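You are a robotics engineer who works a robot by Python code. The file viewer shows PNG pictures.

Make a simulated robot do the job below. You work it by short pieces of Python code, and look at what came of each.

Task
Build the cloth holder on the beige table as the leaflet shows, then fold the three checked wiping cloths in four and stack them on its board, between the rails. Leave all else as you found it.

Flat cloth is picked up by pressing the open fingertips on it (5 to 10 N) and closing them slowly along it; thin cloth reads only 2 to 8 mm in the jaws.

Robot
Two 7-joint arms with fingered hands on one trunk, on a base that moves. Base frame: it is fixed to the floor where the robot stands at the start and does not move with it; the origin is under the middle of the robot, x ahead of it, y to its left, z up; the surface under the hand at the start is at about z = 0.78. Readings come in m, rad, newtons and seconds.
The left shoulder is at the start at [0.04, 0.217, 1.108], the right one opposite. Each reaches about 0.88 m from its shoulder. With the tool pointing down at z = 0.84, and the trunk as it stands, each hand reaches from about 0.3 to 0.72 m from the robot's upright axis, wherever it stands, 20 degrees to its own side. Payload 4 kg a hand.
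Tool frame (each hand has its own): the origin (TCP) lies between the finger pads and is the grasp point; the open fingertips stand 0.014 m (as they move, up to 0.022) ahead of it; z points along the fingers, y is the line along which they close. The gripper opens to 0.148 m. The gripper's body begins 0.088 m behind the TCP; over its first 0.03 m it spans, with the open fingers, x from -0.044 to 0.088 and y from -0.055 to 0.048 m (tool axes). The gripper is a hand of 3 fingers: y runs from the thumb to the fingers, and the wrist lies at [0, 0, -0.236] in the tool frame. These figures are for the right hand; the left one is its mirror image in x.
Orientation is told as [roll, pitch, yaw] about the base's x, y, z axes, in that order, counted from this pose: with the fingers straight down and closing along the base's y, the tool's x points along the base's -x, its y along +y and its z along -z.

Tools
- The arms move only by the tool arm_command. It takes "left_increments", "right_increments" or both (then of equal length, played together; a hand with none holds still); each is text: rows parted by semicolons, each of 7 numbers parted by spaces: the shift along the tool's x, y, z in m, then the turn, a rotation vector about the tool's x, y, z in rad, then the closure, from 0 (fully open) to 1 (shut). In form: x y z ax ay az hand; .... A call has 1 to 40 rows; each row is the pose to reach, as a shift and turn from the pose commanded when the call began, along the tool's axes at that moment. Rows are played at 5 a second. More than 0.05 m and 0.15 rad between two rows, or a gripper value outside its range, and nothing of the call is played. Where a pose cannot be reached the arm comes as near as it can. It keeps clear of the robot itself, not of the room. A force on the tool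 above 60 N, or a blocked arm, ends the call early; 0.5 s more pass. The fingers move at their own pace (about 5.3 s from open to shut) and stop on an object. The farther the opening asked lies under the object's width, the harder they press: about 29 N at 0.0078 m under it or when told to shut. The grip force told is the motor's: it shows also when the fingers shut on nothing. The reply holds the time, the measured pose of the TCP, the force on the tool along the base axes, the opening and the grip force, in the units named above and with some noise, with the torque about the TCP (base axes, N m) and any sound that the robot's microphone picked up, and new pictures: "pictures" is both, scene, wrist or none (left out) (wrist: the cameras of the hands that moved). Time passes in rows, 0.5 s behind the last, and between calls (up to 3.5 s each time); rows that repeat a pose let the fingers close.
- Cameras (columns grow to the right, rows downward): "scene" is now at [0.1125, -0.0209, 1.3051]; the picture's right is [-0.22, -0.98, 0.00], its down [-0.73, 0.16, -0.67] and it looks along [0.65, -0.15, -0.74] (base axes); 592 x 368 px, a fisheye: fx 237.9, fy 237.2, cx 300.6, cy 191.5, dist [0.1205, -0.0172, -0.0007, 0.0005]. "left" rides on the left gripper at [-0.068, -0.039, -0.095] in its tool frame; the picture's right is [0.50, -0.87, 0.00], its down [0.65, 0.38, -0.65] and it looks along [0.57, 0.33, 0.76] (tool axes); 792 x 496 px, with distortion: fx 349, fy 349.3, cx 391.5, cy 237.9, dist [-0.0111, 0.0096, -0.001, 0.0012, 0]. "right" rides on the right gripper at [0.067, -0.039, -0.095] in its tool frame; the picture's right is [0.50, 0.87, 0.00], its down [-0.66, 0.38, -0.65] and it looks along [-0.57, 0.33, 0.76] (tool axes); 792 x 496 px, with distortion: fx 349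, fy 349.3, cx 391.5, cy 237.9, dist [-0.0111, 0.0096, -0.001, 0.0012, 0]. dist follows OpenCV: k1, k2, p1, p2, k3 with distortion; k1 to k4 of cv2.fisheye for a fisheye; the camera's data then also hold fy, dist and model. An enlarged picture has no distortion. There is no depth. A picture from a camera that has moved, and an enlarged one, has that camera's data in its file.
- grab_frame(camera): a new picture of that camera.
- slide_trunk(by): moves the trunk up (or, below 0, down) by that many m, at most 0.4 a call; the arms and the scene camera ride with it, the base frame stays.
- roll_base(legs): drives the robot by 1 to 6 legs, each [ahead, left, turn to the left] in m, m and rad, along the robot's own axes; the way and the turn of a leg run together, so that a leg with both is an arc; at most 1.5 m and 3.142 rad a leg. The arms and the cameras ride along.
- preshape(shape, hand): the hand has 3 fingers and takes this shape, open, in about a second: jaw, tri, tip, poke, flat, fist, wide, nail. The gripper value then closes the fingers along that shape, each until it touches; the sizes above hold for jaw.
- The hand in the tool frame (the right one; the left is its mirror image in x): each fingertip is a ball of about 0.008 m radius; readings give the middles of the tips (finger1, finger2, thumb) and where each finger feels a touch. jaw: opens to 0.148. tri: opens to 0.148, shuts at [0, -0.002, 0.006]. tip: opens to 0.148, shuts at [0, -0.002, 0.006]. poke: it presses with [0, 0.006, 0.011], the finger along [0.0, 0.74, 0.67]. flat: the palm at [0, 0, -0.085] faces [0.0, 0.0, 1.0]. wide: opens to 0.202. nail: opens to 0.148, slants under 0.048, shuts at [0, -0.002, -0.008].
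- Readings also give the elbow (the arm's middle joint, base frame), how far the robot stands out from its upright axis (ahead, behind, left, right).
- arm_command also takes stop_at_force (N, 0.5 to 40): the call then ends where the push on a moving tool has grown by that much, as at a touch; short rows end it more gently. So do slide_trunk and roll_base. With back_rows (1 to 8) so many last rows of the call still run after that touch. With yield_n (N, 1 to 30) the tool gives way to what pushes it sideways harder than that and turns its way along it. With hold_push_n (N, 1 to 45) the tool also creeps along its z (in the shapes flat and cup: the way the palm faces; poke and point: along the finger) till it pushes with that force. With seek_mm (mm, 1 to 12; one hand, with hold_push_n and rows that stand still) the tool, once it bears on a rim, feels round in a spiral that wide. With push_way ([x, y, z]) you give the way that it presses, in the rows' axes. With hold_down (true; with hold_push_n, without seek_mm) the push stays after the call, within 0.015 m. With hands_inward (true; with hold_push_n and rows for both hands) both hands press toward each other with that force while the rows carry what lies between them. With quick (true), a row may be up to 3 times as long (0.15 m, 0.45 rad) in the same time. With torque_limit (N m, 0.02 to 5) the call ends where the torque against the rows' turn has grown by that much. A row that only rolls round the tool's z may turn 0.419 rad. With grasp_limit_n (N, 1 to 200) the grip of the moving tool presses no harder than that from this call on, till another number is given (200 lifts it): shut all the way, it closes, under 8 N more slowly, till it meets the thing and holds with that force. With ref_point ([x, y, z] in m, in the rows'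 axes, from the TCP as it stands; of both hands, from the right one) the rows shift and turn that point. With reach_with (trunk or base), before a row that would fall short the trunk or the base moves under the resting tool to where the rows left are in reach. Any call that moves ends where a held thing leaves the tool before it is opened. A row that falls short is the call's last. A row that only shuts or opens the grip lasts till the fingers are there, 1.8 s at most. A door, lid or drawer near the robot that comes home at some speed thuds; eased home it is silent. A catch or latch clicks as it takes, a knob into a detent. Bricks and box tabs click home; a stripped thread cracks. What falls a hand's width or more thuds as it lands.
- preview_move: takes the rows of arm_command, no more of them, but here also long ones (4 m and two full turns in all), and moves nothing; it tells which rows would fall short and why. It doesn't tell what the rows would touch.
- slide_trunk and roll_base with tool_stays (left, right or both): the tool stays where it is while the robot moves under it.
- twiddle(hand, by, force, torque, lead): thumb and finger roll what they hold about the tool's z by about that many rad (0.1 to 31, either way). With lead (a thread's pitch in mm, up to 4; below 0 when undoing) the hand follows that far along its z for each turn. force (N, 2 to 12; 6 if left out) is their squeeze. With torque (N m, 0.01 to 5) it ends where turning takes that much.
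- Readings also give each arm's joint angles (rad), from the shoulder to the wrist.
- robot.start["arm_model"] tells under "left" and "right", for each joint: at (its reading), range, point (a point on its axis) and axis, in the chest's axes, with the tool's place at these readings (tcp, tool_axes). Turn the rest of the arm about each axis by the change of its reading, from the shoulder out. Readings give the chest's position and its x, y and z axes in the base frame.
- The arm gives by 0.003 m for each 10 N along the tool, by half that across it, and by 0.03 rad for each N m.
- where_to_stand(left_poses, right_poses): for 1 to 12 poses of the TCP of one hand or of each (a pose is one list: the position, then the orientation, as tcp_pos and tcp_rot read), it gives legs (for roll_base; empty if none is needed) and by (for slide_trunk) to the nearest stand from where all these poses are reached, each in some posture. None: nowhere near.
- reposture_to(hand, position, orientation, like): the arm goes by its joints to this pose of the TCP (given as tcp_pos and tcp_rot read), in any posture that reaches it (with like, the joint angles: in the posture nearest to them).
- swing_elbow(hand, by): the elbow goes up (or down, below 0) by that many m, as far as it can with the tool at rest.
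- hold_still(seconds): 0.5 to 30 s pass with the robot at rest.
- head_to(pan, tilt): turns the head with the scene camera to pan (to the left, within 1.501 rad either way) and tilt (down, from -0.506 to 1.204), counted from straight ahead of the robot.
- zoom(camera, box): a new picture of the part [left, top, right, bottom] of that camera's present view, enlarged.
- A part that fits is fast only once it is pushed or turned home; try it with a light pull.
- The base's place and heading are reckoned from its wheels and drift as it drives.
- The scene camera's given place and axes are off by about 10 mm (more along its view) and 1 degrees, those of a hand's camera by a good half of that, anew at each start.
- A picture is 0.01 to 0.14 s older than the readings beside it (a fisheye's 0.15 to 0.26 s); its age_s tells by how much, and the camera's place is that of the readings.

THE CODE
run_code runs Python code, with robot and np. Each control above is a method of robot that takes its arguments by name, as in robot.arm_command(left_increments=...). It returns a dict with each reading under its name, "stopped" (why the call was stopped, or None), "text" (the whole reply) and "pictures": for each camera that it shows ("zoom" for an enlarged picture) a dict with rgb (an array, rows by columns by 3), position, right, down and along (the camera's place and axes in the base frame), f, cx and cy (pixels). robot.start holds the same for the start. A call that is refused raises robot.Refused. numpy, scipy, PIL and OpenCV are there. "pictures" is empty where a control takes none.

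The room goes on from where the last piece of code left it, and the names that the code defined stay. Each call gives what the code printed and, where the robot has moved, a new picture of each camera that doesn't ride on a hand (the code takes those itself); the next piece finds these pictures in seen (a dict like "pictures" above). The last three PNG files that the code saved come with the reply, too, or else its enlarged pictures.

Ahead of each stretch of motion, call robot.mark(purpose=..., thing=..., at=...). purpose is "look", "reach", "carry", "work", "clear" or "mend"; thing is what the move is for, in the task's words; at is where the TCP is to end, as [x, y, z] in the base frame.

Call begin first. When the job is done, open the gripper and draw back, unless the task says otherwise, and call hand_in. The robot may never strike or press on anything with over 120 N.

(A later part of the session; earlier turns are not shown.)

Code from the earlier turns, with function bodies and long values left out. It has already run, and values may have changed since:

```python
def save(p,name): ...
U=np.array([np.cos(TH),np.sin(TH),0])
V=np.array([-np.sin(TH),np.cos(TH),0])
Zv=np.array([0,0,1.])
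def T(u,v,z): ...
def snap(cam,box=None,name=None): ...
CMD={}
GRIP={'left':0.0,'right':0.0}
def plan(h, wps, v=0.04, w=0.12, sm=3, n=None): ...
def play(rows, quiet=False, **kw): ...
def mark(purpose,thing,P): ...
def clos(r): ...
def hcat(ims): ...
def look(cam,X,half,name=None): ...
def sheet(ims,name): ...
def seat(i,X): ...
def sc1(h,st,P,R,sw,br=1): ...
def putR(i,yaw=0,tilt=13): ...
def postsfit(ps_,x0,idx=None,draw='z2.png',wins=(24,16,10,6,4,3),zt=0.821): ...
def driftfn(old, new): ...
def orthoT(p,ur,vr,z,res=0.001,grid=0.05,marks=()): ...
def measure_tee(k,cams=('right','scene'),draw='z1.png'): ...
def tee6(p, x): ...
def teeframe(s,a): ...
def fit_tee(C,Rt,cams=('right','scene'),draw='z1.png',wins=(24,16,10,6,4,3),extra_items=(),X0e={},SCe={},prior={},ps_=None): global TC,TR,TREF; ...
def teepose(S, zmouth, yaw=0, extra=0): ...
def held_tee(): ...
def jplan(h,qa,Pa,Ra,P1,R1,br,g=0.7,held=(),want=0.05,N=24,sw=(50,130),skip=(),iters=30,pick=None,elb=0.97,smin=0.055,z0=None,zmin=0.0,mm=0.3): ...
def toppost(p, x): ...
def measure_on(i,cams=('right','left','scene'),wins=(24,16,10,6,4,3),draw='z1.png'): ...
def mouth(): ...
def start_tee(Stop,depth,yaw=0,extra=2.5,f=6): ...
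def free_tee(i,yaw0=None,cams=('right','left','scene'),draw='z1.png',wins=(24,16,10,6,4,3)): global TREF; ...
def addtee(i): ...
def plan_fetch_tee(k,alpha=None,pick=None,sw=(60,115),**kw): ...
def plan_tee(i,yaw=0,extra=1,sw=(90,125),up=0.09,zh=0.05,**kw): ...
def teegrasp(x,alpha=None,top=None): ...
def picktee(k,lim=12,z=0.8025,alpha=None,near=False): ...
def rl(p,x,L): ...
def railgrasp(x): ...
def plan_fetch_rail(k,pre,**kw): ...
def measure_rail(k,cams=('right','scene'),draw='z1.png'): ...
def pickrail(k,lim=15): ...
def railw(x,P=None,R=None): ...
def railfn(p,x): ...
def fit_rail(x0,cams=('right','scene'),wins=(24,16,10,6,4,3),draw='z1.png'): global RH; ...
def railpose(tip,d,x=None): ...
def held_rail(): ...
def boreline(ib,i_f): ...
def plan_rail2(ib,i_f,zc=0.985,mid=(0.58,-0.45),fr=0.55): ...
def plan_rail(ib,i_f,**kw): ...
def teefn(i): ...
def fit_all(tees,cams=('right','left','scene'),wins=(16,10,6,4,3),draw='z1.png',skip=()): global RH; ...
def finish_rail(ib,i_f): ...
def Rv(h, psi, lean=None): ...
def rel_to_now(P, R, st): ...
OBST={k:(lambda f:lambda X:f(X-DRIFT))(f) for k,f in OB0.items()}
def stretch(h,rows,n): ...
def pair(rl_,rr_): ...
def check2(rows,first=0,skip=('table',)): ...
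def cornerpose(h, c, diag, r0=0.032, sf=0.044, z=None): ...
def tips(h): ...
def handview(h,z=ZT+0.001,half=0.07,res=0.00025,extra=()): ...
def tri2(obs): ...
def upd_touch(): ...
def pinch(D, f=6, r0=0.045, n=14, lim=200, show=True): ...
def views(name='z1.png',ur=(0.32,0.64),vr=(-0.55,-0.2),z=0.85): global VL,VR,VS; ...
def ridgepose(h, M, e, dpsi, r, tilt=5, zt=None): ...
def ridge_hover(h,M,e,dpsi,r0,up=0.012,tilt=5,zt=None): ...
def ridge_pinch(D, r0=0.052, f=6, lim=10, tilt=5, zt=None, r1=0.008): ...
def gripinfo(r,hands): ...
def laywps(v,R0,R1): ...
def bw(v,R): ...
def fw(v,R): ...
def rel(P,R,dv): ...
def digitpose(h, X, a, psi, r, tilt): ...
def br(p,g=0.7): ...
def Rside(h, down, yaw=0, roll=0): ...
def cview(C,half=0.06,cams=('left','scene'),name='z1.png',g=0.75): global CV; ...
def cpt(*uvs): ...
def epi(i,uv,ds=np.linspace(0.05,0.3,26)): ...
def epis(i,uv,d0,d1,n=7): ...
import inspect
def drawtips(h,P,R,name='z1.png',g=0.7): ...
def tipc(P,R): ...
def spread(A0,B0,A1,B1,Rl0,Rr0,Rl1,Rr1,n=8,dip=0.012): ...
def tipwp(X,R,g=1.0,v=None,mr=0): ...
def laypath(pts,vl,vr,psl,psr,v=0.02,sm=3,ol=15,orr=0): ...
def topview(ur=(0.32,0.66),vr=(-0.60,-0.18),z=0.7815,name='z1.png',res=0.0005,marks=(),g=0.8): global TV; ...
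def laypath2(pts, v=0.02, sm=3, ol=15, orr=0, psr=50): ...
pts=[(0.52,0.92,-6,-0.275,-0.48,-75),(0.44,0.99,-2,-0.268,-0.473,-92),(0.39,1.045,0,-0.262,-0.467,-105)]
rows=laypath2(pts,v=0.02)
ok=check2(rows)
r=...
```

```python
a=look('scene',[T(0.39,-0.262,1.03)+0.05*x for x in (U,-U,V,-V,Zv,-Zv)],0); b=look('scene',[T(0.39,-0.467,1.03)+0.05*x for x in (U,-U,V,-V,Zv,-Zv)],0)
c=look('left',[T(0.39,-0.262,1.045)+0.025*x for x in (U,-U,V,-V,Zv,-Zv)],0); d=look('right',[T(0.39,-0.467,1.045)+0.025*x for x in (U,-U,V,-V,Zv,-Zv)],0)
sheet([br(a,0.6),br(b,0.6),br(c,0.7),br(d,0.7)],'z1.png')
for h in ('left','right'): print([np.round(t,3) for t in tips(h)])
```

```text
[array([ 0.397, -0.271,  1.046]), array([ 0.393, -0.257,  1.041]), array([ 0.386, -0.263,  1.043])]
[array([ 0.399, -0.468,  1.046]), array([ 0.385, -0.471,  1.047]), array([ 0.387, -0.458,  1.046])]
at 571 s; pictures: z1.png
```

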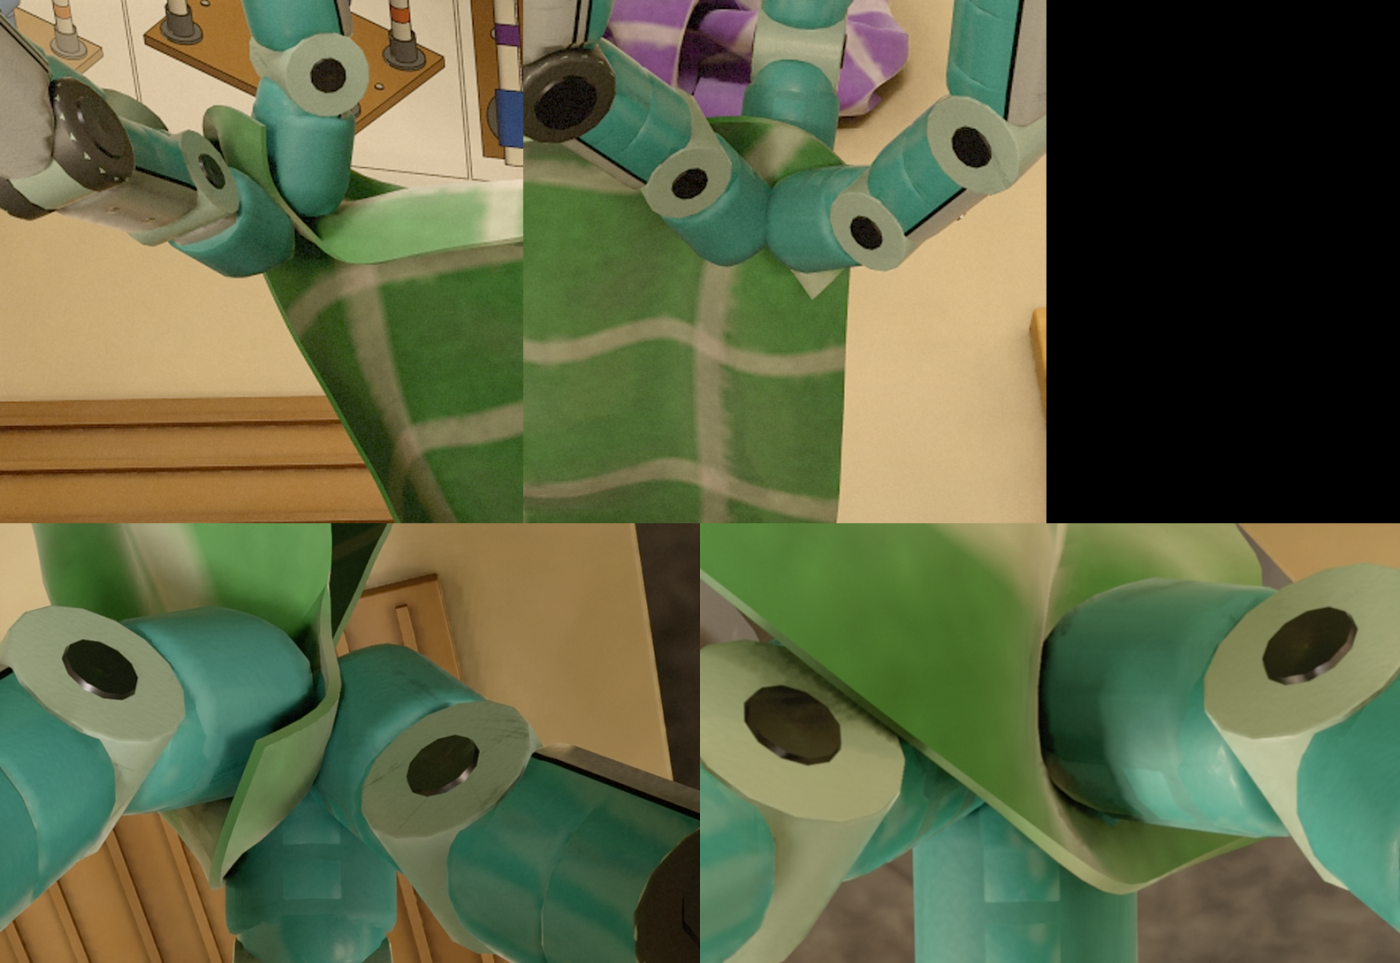

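```python
print(cpt((420,287),(1085,377)),cpt((354,325),(1074,299)))
cview(T(0.39,-0.46,0.85),half=0.07,cams=('right','scene'),g=0.6)
```

```text
(array([ 0.3717, -0.2697,  0.8217]), array([0.0004, 0.0004])) (array([ 0.3956, -0.2623,  0.8195]), array([0.0001, 0.0001]))
[792, 592]
at 571 s; pictures: z1.png
```

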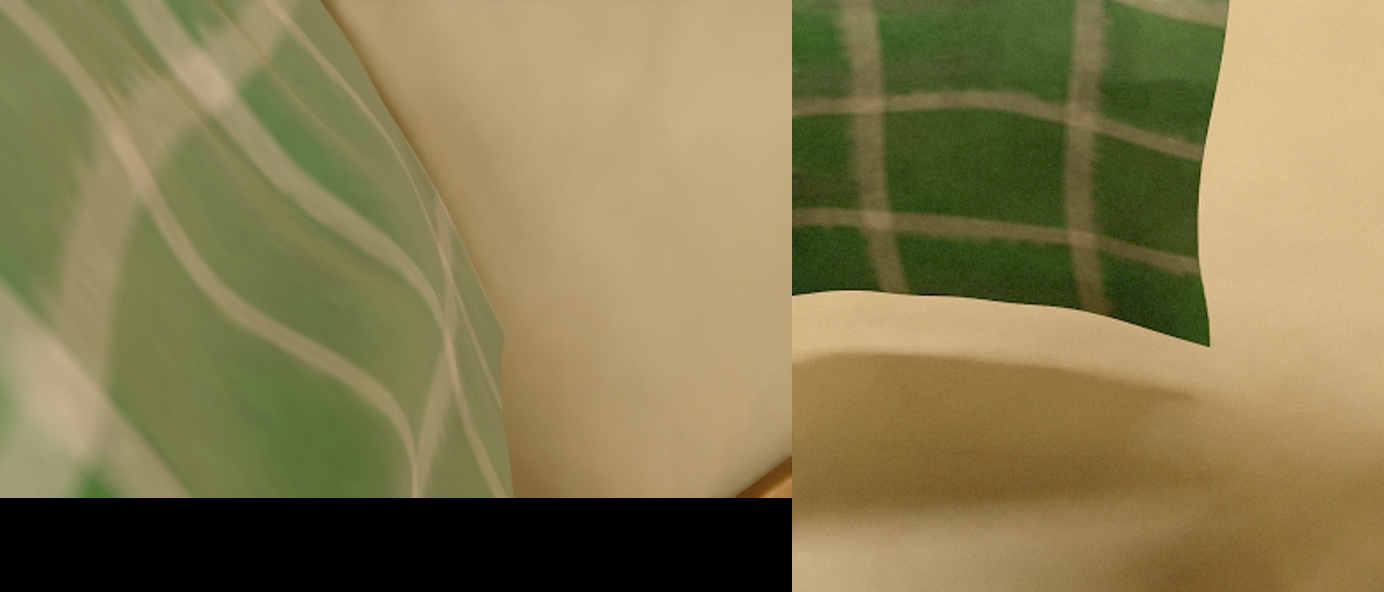

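```python
def two(wl,wr,v=0.02,w=0.12,sm=3): return pair(plan('left',wl,v=v,w=w,sm=sm),plan('right',wr,v=v,w=w,sm=sm))
RL=Rv('left',-100,(0,20)); RR=Rv('right',50,(0,0))
wl=[tipwp(T(0.395,-0.245,1.012),RL,1.0,None,4),tipwp(T(0.392,-0.252,0.998),RL,1.0,None,2),tipwp(T(0.385,-0.292,0.992),RL,1.0,None,5)]
wr=[tipwp(T(0.395,-0.45,1.03),RR,1.0,None,4),tipwp(T(0.392,-0.457,1.024),RR,1.0,None,2),tipwp(T(0.385,-0.497,1.02),RR,1.0,None,5)]
rows=two(wl,wr,sm=2); ok=check2(rows)
if ok:
    mark('mend','green wiping cloth: sweep its hem open on the table',rows['right'][-1][0])
    r=play(rows)
    views(ur=(0.34,0.48),vr=(-0.53,-0.2),z=1.03)
```

```text
hands (0.064, 0, 'cam', 'cam')
left {'n': 13, 'q': array([ 1.89,  0.85, -1.61,  2.21, -1.63,  1.5 , -1.94]), 'margin': 0.3, 'j': 4, 'err': 0.0004, 'elbz': 1.201, 'elb': array([0.28, 0.05, 1.2 ]), 'dq': 0.03, 'tcpz': 0.998}
     {}
right {'n': 13, 'q': array([ 1.94,  0.49, -1.51,  2.14, -1.81,  1.93, -0.82]), 'margin': 0.37, 'j': 4, 'err': 0.0003, 'elbz': 1.247, 'elb': array([ 0.39, -0.78,  1.25]), 'dq': 0.02, 'tcpz': 1.026}
     {}
every row is in reach
left fingertips at the last pose, as now bent (base frame): [[0.45, -0.204, 0.994], [0.442, -0.193, 0.988], [0.437, -0.201, 0.991]]
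right fingertips at the last pose, as now bent (base frame): [[0.495, -0.397, 1.021], [0.482, -0.403, 1.021], [0.481, -0.391, 1.02]]
left t=574.1 uvz [ 0.3846 -0.2905  0.9976] F [ 0.8 -1.2  0.3] w 0.0 gf 9.6 q [ 1.88  0.84 -1.6   2.22 -1.64  1.51 -1.94] stopped: None
right t=574.1 uvz [ 0.3848 -0.4971  1.025 ] F [-0.6  0.6  0.2] w 0.0079 gf 10.3 q [ 1.94  0.49 -1.52  2.14 -1.81  1.93 -0.82] stopped: None
at 574 s; pictures: scene, z1.png
```

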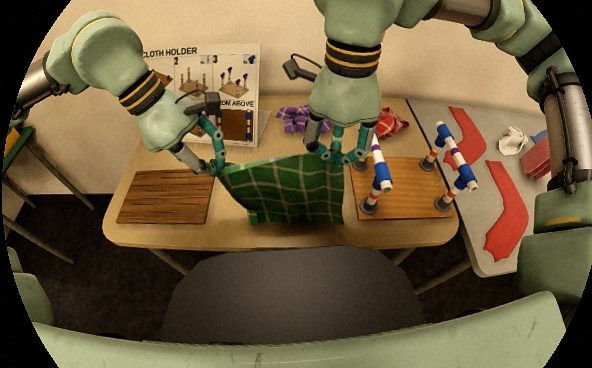

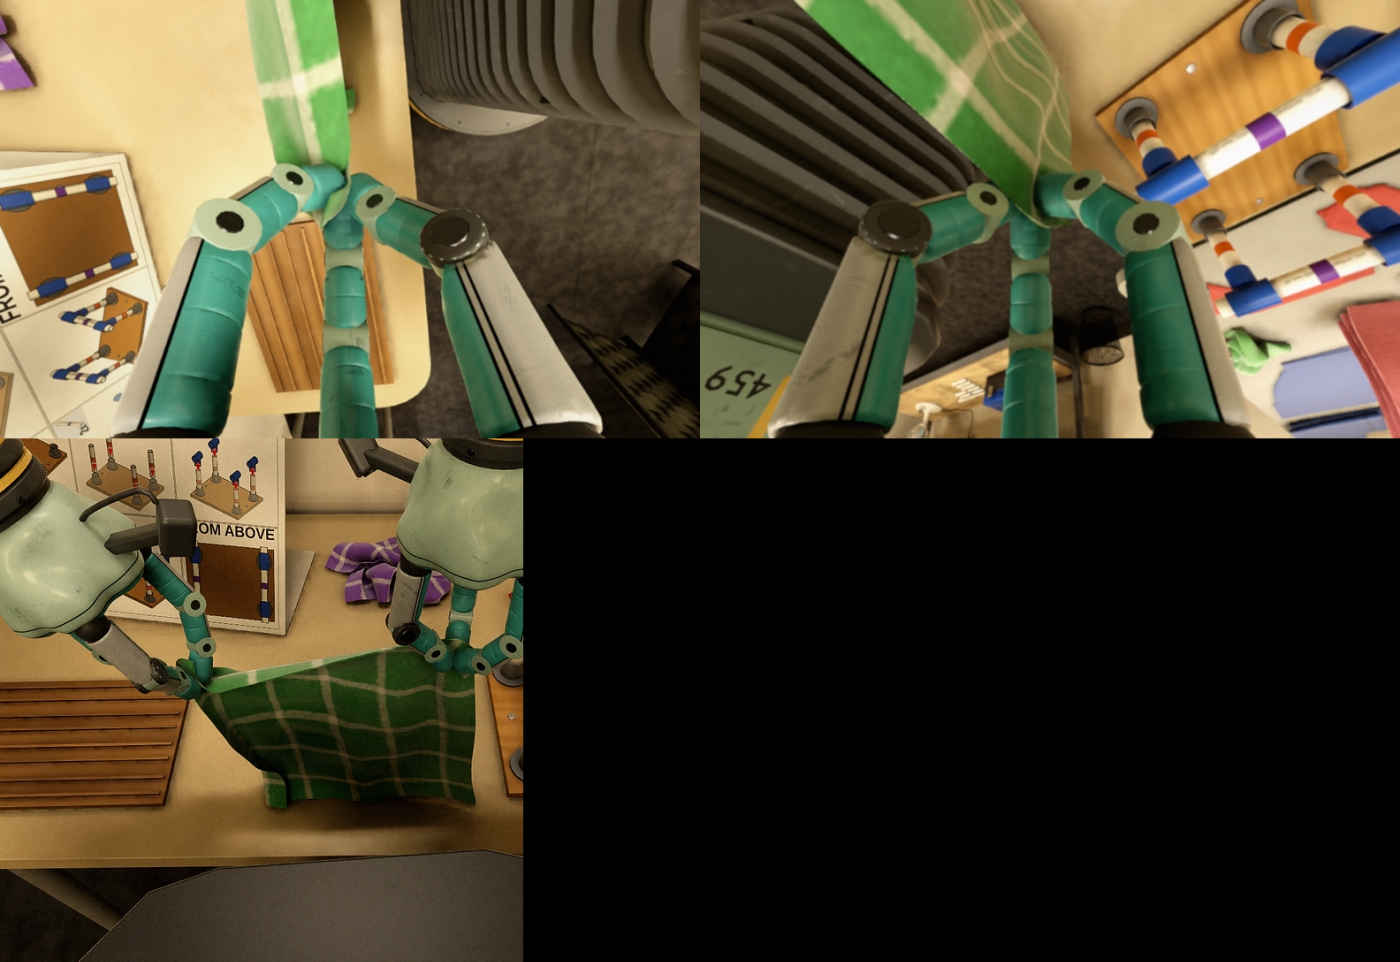

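```python
RL=Rv('left',-85,(28,22)); RR=Rv('right',50,(5,0))
wl=[tipwp(T(0.385,-0.28,1.03),RL,1.0,None,6)]; wr=[tipwp(T(0.385,-0.485,1.035),RR,1.0,None,6)]
rows=two(wl,wr,sm=3,w=0.08); ok=check2(rows)
if ok:
    mark('mend','green wiping cloth: lean the grip so its hem hangs flat',rows['left'][-1][0])
    r=play(rows); gripinfo(r,['left','right'])
    views(ur=(0.34,0.48),vr=(-0.53,-0.2),z=1.05)
```

```text
hands (0.044, 7, 'cam', 'cam')
left {'n': 11, 'q': array([ 1.88,  0.72, -1.68,  1.77, -1.33,  1.91, -2.16]), 'margin': 0.3, 'j': 4, 'err': 0.0007, 'elbz': 1.202, 'elb': array([0.31, 0.02, 1.21]), 'dq': 0.06, 'tcpz': 0.998}
     {}
right {'n': 11, 'q': array([ 1.95,  0.45, -1.51,  2.03, -1.73,  1.97, -0.9 ]), 'margin': 0.37, 'j': 4, 'err': 0.0001, 'elbz': 1.248, 'elb': array([ 0.4 , -0.76,  1.25]), 'dq': 0.02, 'tcpz': 1.026}
     {}
every row is in reach
left fingertips at the last pose, as now bent (base frame): [[0.448, -0.191, 1.026], [0.436, -0.182, 1.025], [0.435, -0.19, 1.031]]
right fingertips at the last pose, as now bent (base frame): [[0.492, -0.386, 1.036], [0.48, -0.391, 1.037], [0.479, -0.379, 1.036]]
left t=576.9 uvz [ 0.388  -0.2776  1.0347] F [ 0.3 -2.1  0.6] w 0.0 gf 9.8 q [ 1.88  0.73 -1.69  1.76 -1.32  1.91 -2.17] stopped: None
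right t=576.9 uvz [ 0.3853 -0.4849  1.0405] F [-0.3  0.1 -0.1] w 0.0079 gf 10.3 q [ 1.96  0.45 -1.51  2.03 -1.73  1.97 -0.9 ] stopped: None
left [[-0.0105, 0.0045, 0.007], [0.0051, 0.0058, 0.0081], [0.0003, -0.0038, 0.0074]] gaps f1-f2 0.0157 f1-th 0.0136 f2-th 0.0108 None
right [[0.0075, 0.0044, 0.0042], [-0.0063, 0.0022, 0.0032], [0.0003, -0.009, 0.0047]] gaps f1-f2 0.0140 f1-th 0.0152 f2-th 0.0131 None
at 577 s; pictures: scene, z1.png
```

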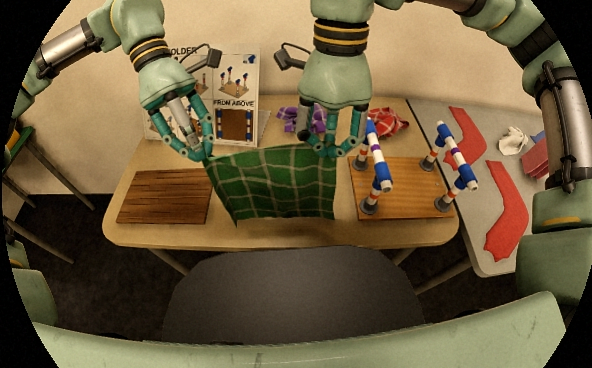

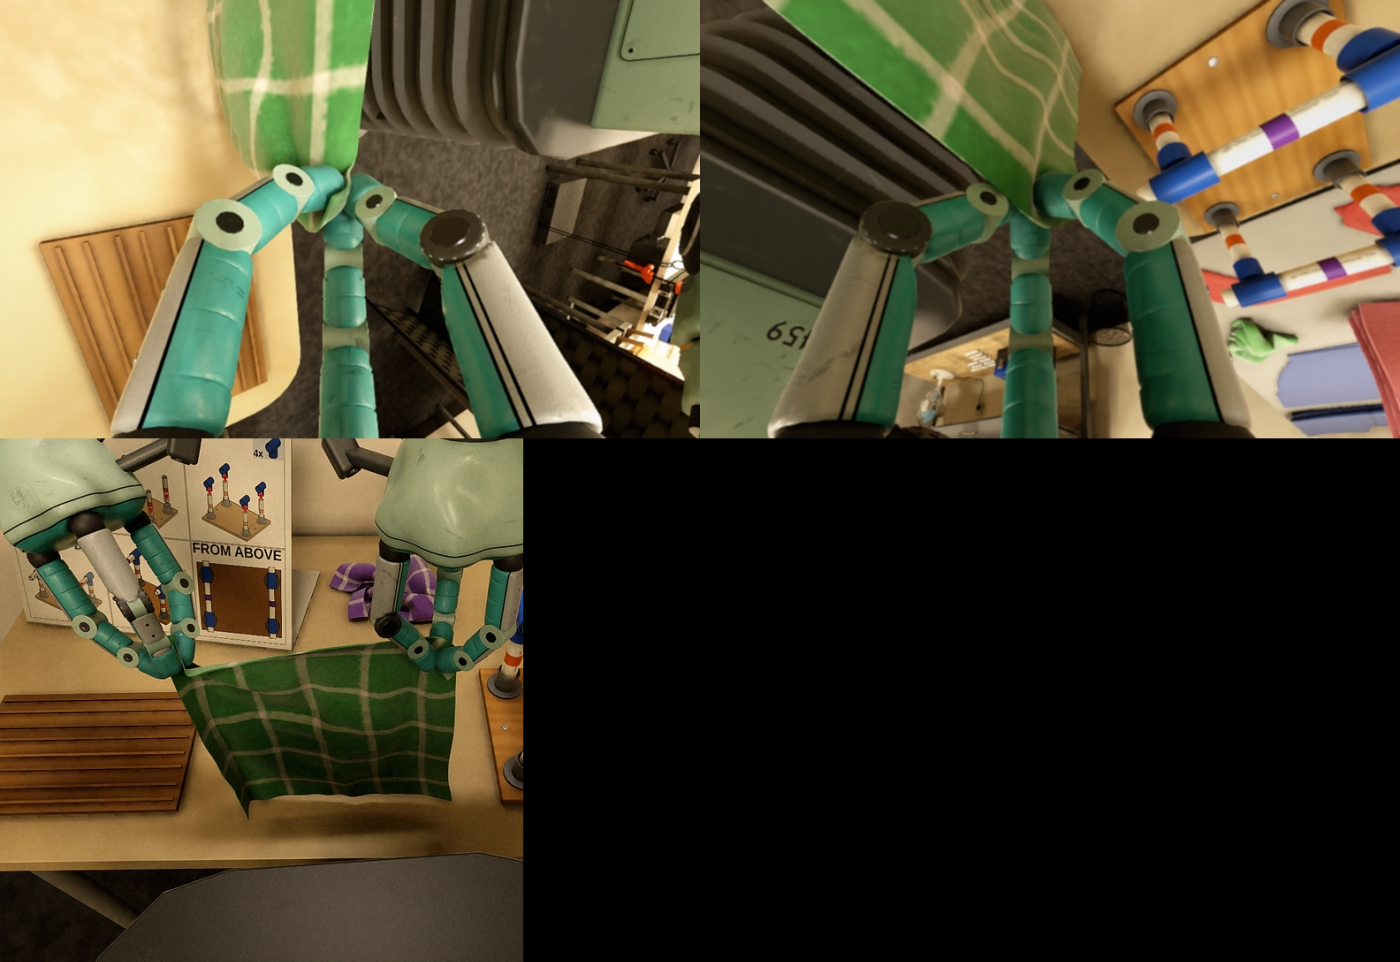

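```python
def laypath3(pts,v=0.02,sm=3,ol=15,orr=0,psr=50,psl=-80,W=0.205):
    # pts: (u, z left, z right, lean left, lean right, v left[, speed])
    wl=[tipwp(T(p[0],p[5],p[1]),Rv('left',psl,(p[3],ol)),1.0,p[6] if len(p)>6 else None) for p in pts]; wr=[tipwp(T(p[0],p[5]-W,p[2]),Rv('right',psr,(p[4],orr)),1.0,p[6] if len(p)>6 else None) for p in pts]
    n=len(plan('left',wl,v=v,w=0.3,sm=sm)); return {'left':plan('left',wl,v=v,w=0.3,sm=sm,n=n),'right':plan('right',wr,v=v,w=0.3,sm=sm,n=n)}
pts=[(0.50,1.04,1.045,5,-3,-0.258,0.025),(0.595,1.03,1.04,-10,-10,-0.245,0.02),(0.595,1.0,1.012,-10,-10,-0.25,0.01),(0.54,0.945,0.955,-8,-8,-0.27),(0.46,0.892,0.897,-3,-3,-0.283),(0.372,0.864,0.864,0,0,-0.293)]
rows=laypath3(pts,v=0.016,ol=20); ok=check2(rows); print(OBST['leaflet'])
```

```text
hands (0.044, 0, 'cam', 'cam')
left {'n': 33, 'q': array([ 1.63,  0.86, -1.75,  2.31, -1.93,  1.29, -1.44]), 'margin': 0.2, 'j': 4, 'err': 0.0011, 'elbz': 1.13, 'elb': array([0.29, 0.06, 1.13]), 'dq': 0.05, 'tcpz': 0.87}
     {}
right {'n': 33, 'q': array([ 1.64,  0.48, -1.71,  2.29, -2.15,  1.75, -0.58]), 'margin': 0.23, 'j': 4, 'err': 0.0009, 'elbz': 1.141, 'elb': array([ 0.42, -0.77,  1.14]), 'dq': 0.07, 'tcpz': 0.87}
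     {'tee3': (0.055, 26, 'pip'), 'railL': (0.057, 27, 'pip')}
every row is in reach
left fingertips at the last pose, as now bent (base frame): [[0.439, -0.205, 0.864], [0.428, -0.196, 0.859], [0.426, -0.206, 0.864]]
right fingertips at the last pose, as now bent (base frame): [[0.483, -0.401, 0.865], [0.47, -0.407, 0.865], [0.469, -0.394, 0.864]]
<function <lambda>.<locals>.<lambda> at 0x7f5f0c9e53a0>
at 577 s; pictures: scene
```

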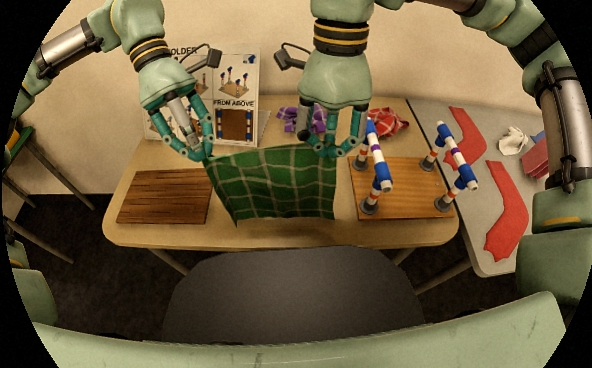

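```python
mark('work','green wiping cloth: lay its lower half for the first fold',rows['right'][-1][0])
r=play(rows); gripinfo(r,['left','right'])
topview(); pL=snap('left'); pR=snap('right'); save(hcat([pL['rgb'],pR['rgb']]),'z2.png')
```

```text
left t=583.9 uvz [ 0.3721 -0.2912  0.8697] F [ 0.9 -1.1  0.2] w 0.0 gf 9.7 q [ 1.62  0.86 -1.74  2.31 -1.94  1.3  -1.44] stopped: None
right t=583.9 uvz [ 0.3729 -0.4978  0.8693] F [-0.3 -0.5  0.5] w 0.0079 gf 10.2 q [ 1.64  0.48 -1.71  2.28 -2.15  1.75 -0.59] stopped: None
left [[-0.0105, 0.0045, 0.007], [0.0051, 0.0058, 0.0081], [0.0003, -0.0038, 0.0074]] gaps f1-f2 0.0157 f1-th 0.0136 f2-th 0.0108 None
right [[0.0075, 0.0044, 0.0042], [-0.0063, 0.0022, 0.0032], [0.0003, -0.009, 0.0047]] gaps f1-f2 0.0140 f1-th 0.0152 f2-th 0.0131 None
at 584 s; pictures: scene, z1.png, z2.png
```

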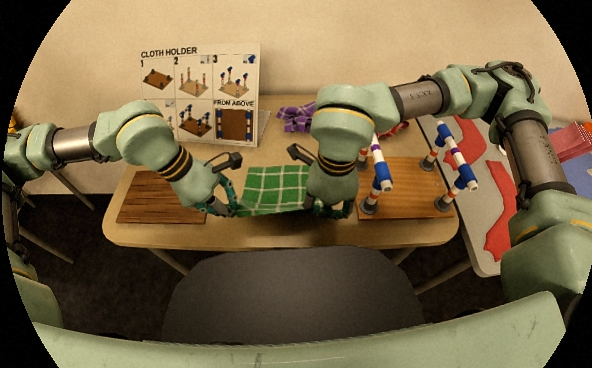

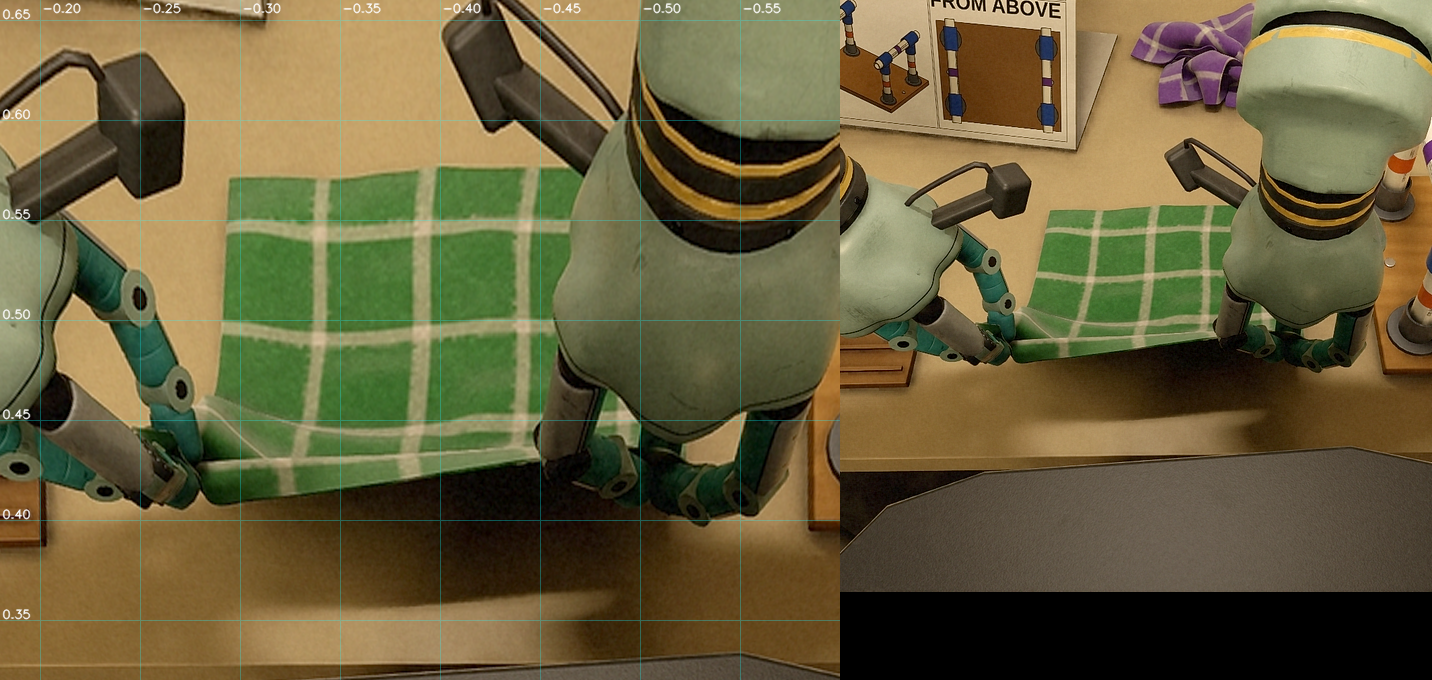

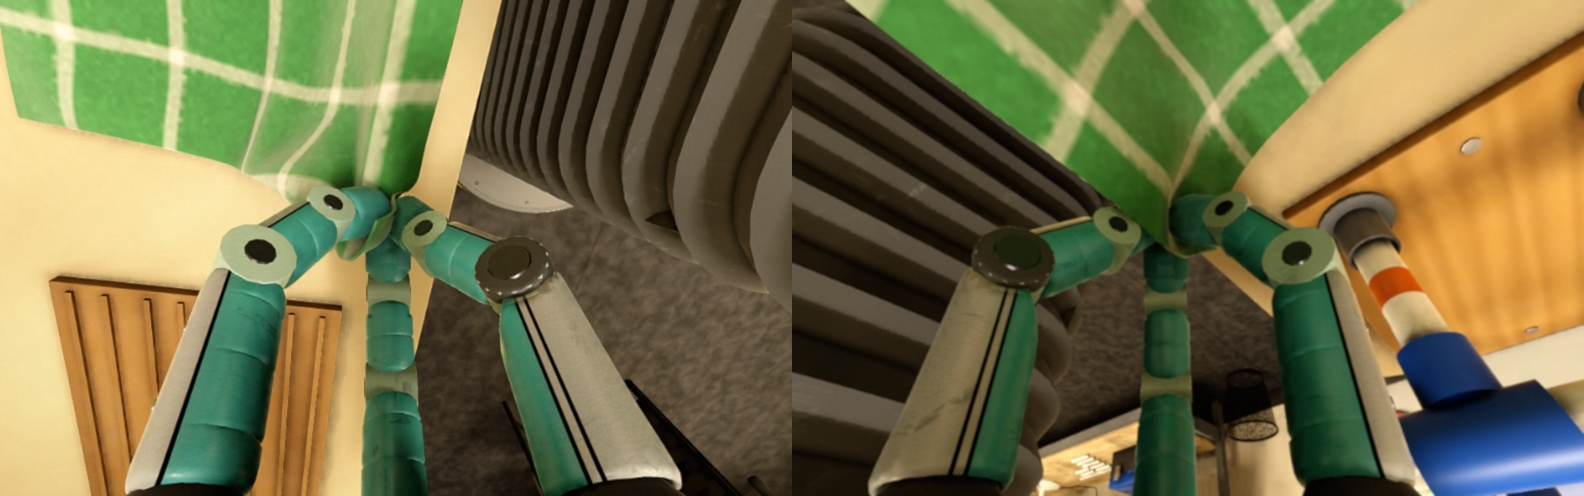

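```python
pts=[(0.425,0.875,0.877,4,4,-0.293),(0.485,0.853,0.855,10,10,-0.293),(0.525,0.815,0.817,15,15,-0.293,0.012),(0.538,0.801,0.801,15,15,-0.293,0.008)]
rows=laypath3(pts,v=0.016,ol=15,W=0.207)
rows['right']=[(P+0.008*U*(i+1)/len(rows['right']),R,g) for i,(P,R,g) in enumerate(rows['right'])]
ok=check2(rows)
if ok:
    mark('work','green wiping cloth: first fold',rows['right'][-1][0])
    r=play(rows); gripinfo(r,['left','right'])
    topview(); pL=snap('left'); pR=snap('right'); save(hcat([pL['rgb'],pR['rgb']]),'z2.png')
```

```text
hands (0.045, 5, 'cam', 'cam')
left {'n': 18, 'q': array([ 1.54,  0.43, -1.84,  1.25, -1.6 ,  1.57, -2.26]), 'margin': 0.21, 'j': 4, 'err': 0.0006, 'elbz': 1.102, 'elb': array([ 0.38, -0.07,  1.1 ]), 'dq': 0.09, 'tcpz': 0.807}
     {'rack': (0.024, 16, 'pip'), 'leaflet': (0.038, 17, 'pip')}
right {'n': 18, 'q': array([ 1.54,  0.31, -1.82,  1.25, -1.85,  1.76, -1.5 ]), 'margin': 0.24, 'j': 4, 'err': 0.0006, 'elbz': 1.105, 'elb': array([ 0.43, -0.71,  1.1 ]), 'dq': 0.09, 'tcpz': 0.807}
     {'tee2': (0.042, 17, 'palm'), 'tee3': (0.043, 7, 'pip'), 'post2': (0.046, 17, 'palm'), 'railL': (0.048, 7, 'pip'), 'post3': (0.049, 7, 'pip')}
every row is in reach
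left fingertips at the last pose, as now bent (base frame): [[0.6, -0.168, 0.798], [0.589, -0.159, 0.797], [0.587, -0.169, 0.801]]
right fingertips at the last pose, as now bent (base frame): [[0.654, -0.364, 0.801], [0.641, -0.37, 0.804], [0.64, -0.357, 0.803]]
left t=587.9 uvz [ 0.5394 -0.2919  0.8064] F [-0.2 -2.3  1.3] w 0.0 gf 10.5 q [ 1.54  0.43 -1.83  1.25 -1.61  1.58 -2.26] stopped: None
right t=587.9 uvz [ 0.5486 -0.5004  0.8071] F [-0.2  1.2  0.1] w 0.0079 gf 9.9 q [ 1.55  0.31 -1.82  1.25 -1.83  1.75 -1.5 ] stopped: None
left [[-0.0105, 0.0045, 0.007], [0.0043, 0.006, 0.0085], [0.0003, -0.0038, 0.0074]] gaps f1-f2 0.0150 f1-th 0.0136 f2-th 0.0106 None
right [[0.0075, 0.0044, 0.0042], [-0.0063, 0.0022, 0.0032], [0.0, -0.0106, 0.0054]] gaps f1-f2 0.0140 f1-th 0.0168 f2-th 0.0144 None
at 588 s; pictures: scene, z1.png, z2.png
```

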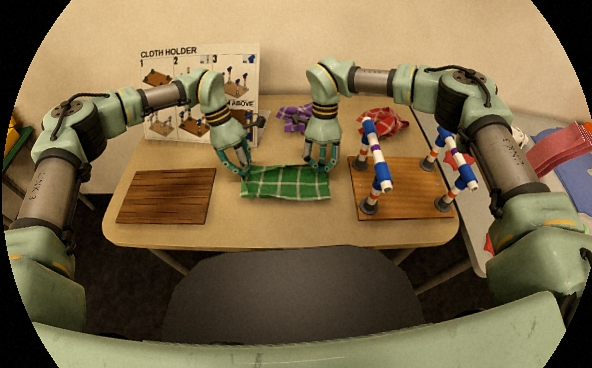

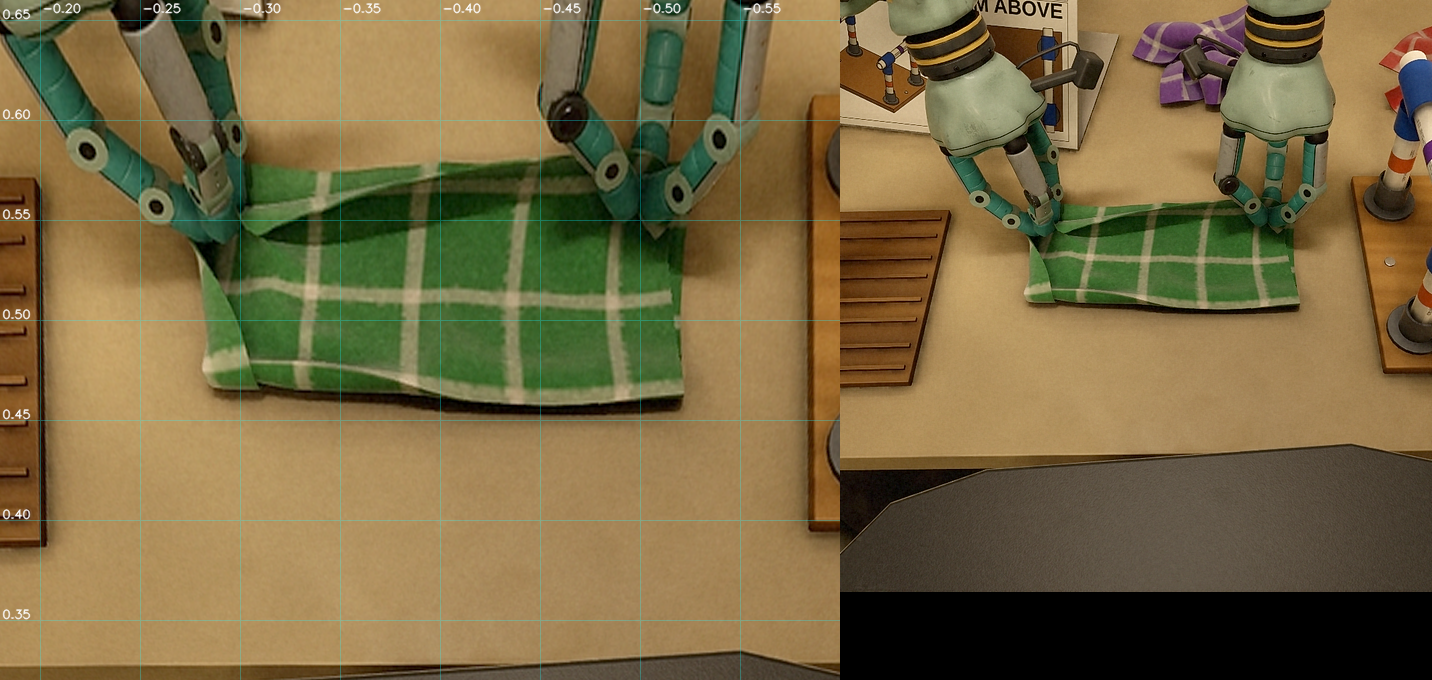

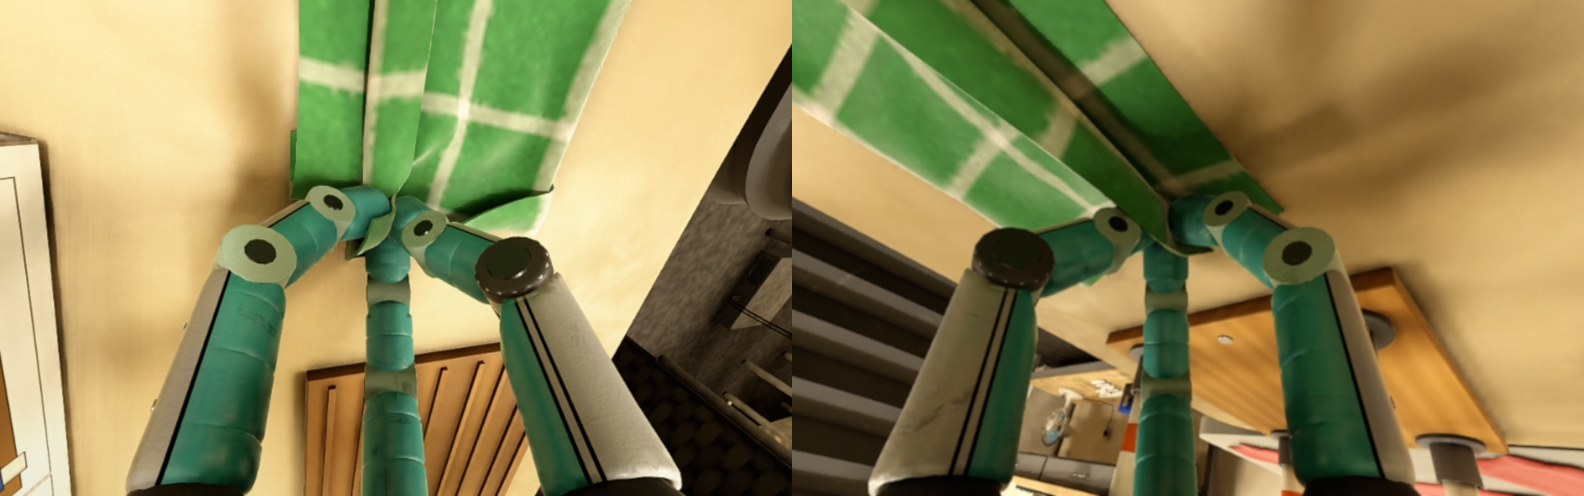

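```python
def relrows(h,d1,R1,d2,R2,r=0.018):
    P,R=CMD[h]; GRIP[h]=clos(0.013)
    return plan(h,[(P,R,clos(r),0.02,2),(P+d1,R1,clos(r),0.008),(P+d1+d2,R2,clos(r+0.004),0.02)],w=0.1,sm=2)
g0=dict(GRIP)
rl_=relrows('left',0.03*U-0.003*Zv,Rv('left',-80,(5,12)),0.005*U+0.05*Zv,Rv('left',-80,(-5,12)))
rr_=relrows('right',0.03*U-0.003*Zv,Rv('right',50,(5,0)),0.005*U+0.05*Zv,Rv('right',50,(-5,0)))
rows=pair(rl_,rr_); ok=check2(rows)
if ok:
    mark('clear','green wiping cloth',rows['right'][-1][0])
    r=play(rows); topview()
```

```text
hands (0.042, 10, 'cam', 'cam')
left {'n': 11, 'q': array([ 1.64,  0.52, -1.81,  1.54, -1.84,  1.36, -1.91]), 'margin': 0.73, 'j': 3, 'err': 0.0009, 'elbz': 1.102, 'elb': array([ 0.36, -0.04,  1.14]), 'dq': 0.08, 'tcpz': 0.805}
     {'leaflet': (0.017, 6, 'pip'), 'rack': (0.023, 3, 'pip')}
right {'n': 11, 'q': array([ 1.65,  0.4 , -1.8 ,  1.53, -2.06,  1.6 , -1.19]), 'margin': 0.71, 'j': 2, 'err': 0.0009, 'elbz': 1.107, 'elb': array([ 0.43, -0.74,  1.14]), 'dq': 0.08, 'tcpz': 0.805}
     {'tee2': (0.042, 7, 'palm'), 'post2': (0.046, 3, 'palm'), 'railL': (0.049, 7, 'palm'), 'board': (0.053, 6, 'dip'), 'heaps': (0.059, 6, 'pip')}
every row is in reach
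left fingertips at the last pose, as now bent (base frame): [[0.637, -0.159, 0.848], [0.627, -0.15, 0.844], [0.624, -0.16, 0.847]]
right fingertips at the last pose, as now bent (base frame): [[0.689, -0.356, 0.851], [0.677, -0.362, 0.85], [0.675, -0.349, 0.849]]
left t=591.2 uvz [ 0.5743 -0.2921  0.8533] F [ 0.1 -0.3 -0.6] w 0.0277 gf 0.1 q [ 1.64  0.52 -1.8   1.54 -1.83  1.36 -1.9 ] stopped: None
right t=591.2 uvz [ 0.5832 -0.5009  0.8534] F [-0.8 -0.8  0.1] w 0.0277 gf 0.1 q [ 1.66  0.4  -1.8   1.54 -2.05  1.59 -1.18] stopped: None
at 591 s; pictures: scene, z1.png
```

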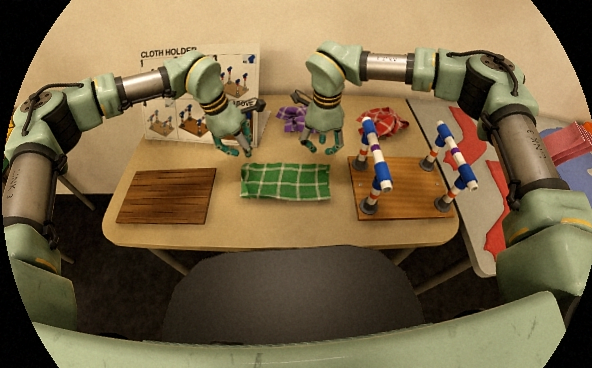

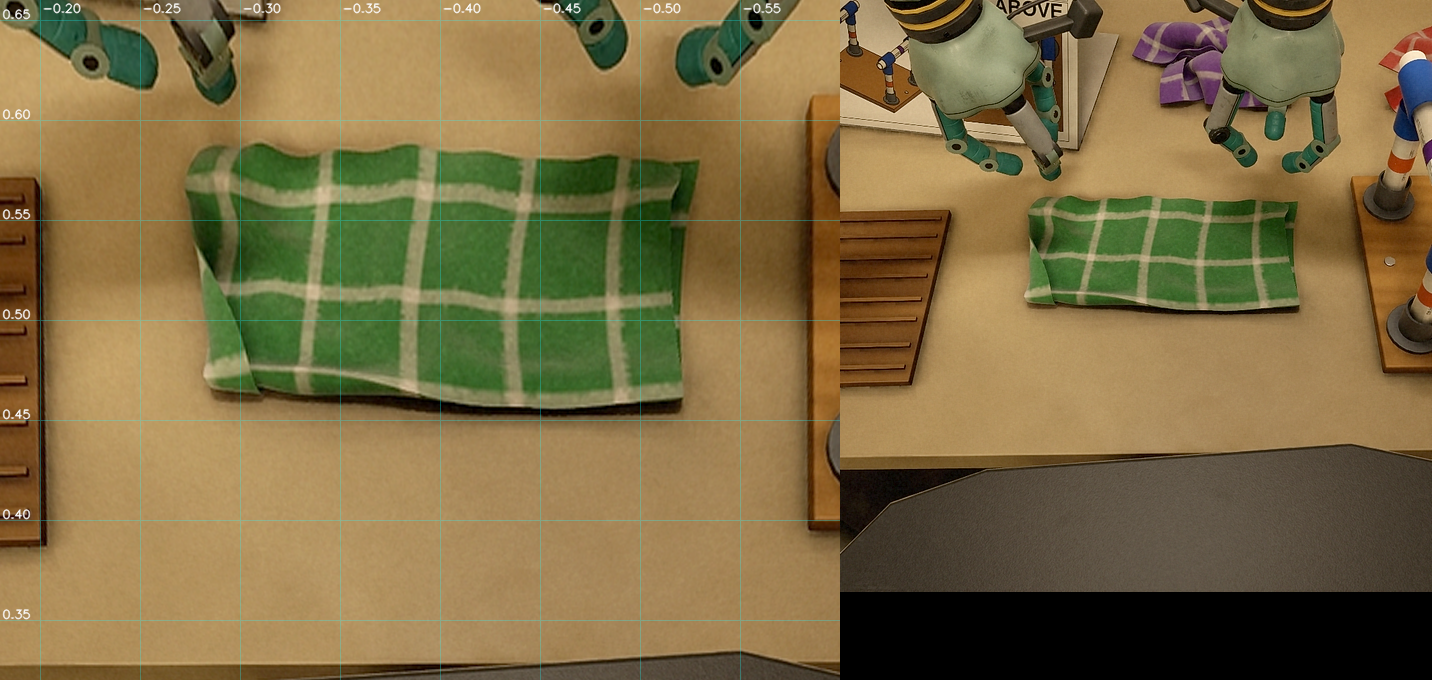

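```python
M2=(0.517,-0.503); r0=0.047
Ph,Rh=ridge_hover('left',M2,-90,120,r0,up=0.018)
Pl,Rl=CMD['left']; Pr,Rr=CMD['right']
rl_=plan('left',[(T(0.545,-0.33,0.87),Rv('left',-35,(0,8)),clos(0.03)),(T(0.52,-0.44,0.85),Rv('left',15,(0,0)),clos(r0)),(Ph,Rh,clos(r0),0.015)],v=0.03,w=0.13,sm=3)
rr_=plan('right',[(T(0.55,-0.51,0.98),Rv('right',45,(0,0)),clos(0.024)),(T(0.50,-0.70,1.03),Rv('right',30,(0,0)),clos(0.03))],v=0.025,sm=3)
print(len(rl_),len(rr_)); n=max(len(rl_),len(rr_)); rows={'left':rl_+[rl_[-1]]*(n-len(rl_)),'right':rr_+[rr_[-1]]*(n-len(rr_))}
ok=check2(rows)
```

```text
20 17
hands (0.033, 2, 'cam', 'cam')
left {'n': 20, 'q': array([ 1.56, -0.06, -1.78,  1.3 , -2.09,  1.74,  0.24]), 'margin': 0.34, 'j': 2, 'err': 0.0013, 'elbz': 1.11, 'elb': array([ 0.41, -0.25,  1.11]), 'dq': 0.16, 'tcpz': 0.818}
     {'leaflet': (0.032, 0, 'pip'), 'rack': (0.056, 0, 'dip'), 'tee2': (0.058, 19, 'palm'), 'railL': (0.059, 19, 'palm')}
right {'n': 20, 'q': array([ 2.09,  0.91, -1.84,  1.81, -1.9 ,  2.01, -1.3 ]), 'margin': 0.7, 'j': 4, 'err': 0.0008, 'elbz': 1.145, 'elb': array([ 0.31, -0.91,  1.24]), 'dq': 0.06, 'tcpz': 0.855}
     {'tee2': (0.04, 2, 'pip'), 'railL': (0.044, 2, 'pip'), 'post2': (0.048, 0, 'pip')}
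every row is in reach
left fingertips at the last pose, as now bent (base frame): [[0.606, -0.331, 0.814], [0.596, -0.367, 0.811], [0.631, -0.358, 0.811]]
right fingertips at the last pose, as now bent (base frame): [[0.663, -0.578, 1.024], [0.627, -0.586, 1.023], [0.638, -0.549, 1.024]]
at 591 s; pictures: scene
```

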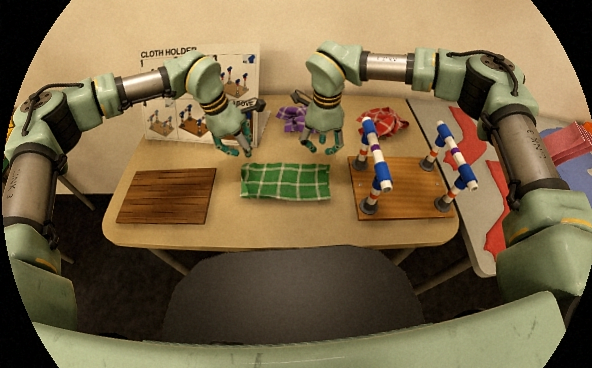

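```python
rl_=[(Pl,Rl,GRIP['left'])]*2+rl_; n=len(rl_); rows={'left':rl_,'right':rr_+[rr_[-1]]*(n-len(rr_))}
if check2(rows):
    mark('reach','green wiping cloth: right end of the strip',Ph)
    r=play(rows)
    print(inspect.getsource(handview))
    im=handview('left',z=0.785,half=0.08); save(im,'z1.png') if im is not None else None
```

```text
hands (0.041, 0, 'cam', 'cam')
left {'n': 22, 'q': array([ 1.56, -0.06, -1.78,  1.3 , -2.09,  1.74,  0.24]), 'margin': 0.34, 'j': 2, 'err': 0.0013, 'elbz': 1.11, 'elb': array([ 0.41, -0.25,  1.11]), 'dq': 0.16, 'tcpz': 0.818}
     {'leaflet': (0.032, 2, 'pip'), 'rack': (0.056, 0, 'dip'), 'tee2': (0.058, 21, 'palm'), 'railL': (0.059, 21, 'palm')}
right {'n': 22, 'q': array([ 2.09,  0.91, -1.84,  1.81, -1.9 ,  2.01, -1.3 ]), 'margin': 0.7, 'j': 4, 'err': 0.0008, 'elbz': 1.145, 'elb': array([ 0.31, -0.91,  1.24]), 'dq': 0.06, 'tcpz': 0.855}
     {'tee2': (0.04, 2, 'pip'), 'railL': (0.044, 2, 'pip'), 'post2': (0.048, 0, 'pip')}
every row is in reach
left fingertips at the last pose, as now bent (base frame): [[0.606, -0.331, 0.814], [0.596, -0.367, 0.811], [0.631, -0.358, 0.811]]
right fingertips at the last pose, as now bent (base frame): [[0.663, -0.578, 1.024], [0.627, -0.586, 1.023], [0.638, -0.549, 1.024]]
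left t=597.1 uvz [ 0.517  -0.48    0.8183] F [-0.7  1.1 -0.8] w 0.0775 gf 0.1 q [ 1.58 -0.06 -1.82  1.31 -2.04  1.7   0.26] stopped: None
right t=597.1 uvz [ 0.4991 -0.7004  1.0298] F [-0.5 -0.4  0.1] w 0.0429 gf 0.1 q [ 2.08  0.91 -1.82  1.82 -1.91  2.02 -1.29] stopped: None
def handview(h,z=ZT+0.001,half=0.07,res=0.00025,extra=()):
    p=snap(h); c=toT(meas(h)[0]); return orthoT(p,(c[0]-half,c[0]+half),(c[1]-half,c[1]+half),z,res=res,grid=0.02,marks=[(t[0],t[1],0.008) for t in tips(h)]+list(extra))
at 597 s; pictures: scene, z1.png
```

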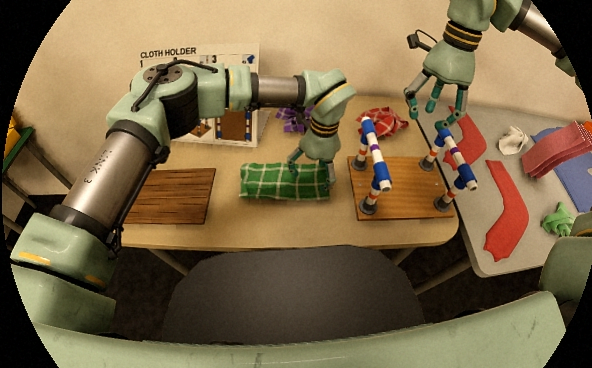

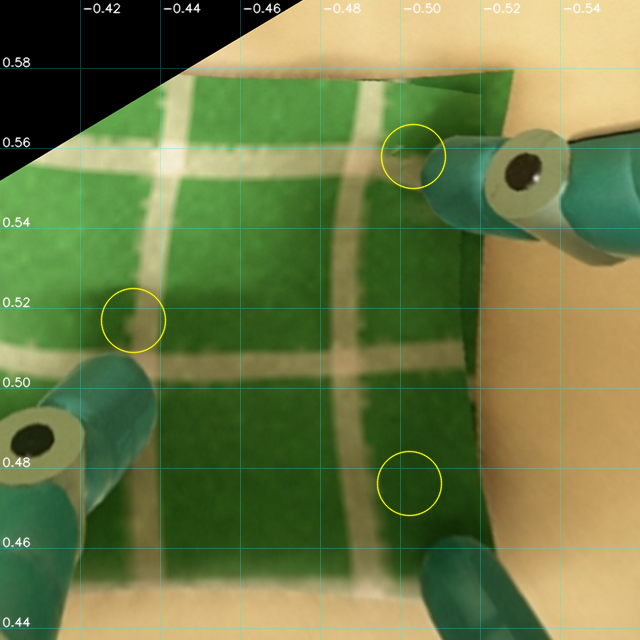

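```python
mark('reach','green wiping cloth: pinch the right end of the strip',Ph-0.018*Zv)
r=ridge_pinch({'left':(M2,-90,120,-30)},r0=r0)
cview(T(0.517,-0.48,0.80),half=0.08,cams=('left','scene'),g=0.7)
```

```text
{'left': array([-0.7,  0.5,  0.2])}
left t=602.4 uvz [ 0.5203 -0.497   0.7945] F [0.7 2.6 6.5] w 0.0201 gf 10.2 q [ 1.57 -0.11 -1.88  1.28 -2.02  1.58 -0.19] stopped: None
left [[-0.0102, 0.0049, 0.0025], [0.0099, 0.0051, 0.0018], [0.0004, -0.0118, 0.0025]] gaps f1-f2 0.0201 f1-th 0.0198 f2-th 0.0194 None
[792, 592]
at 602 s; pictures: scene, z1.png
```

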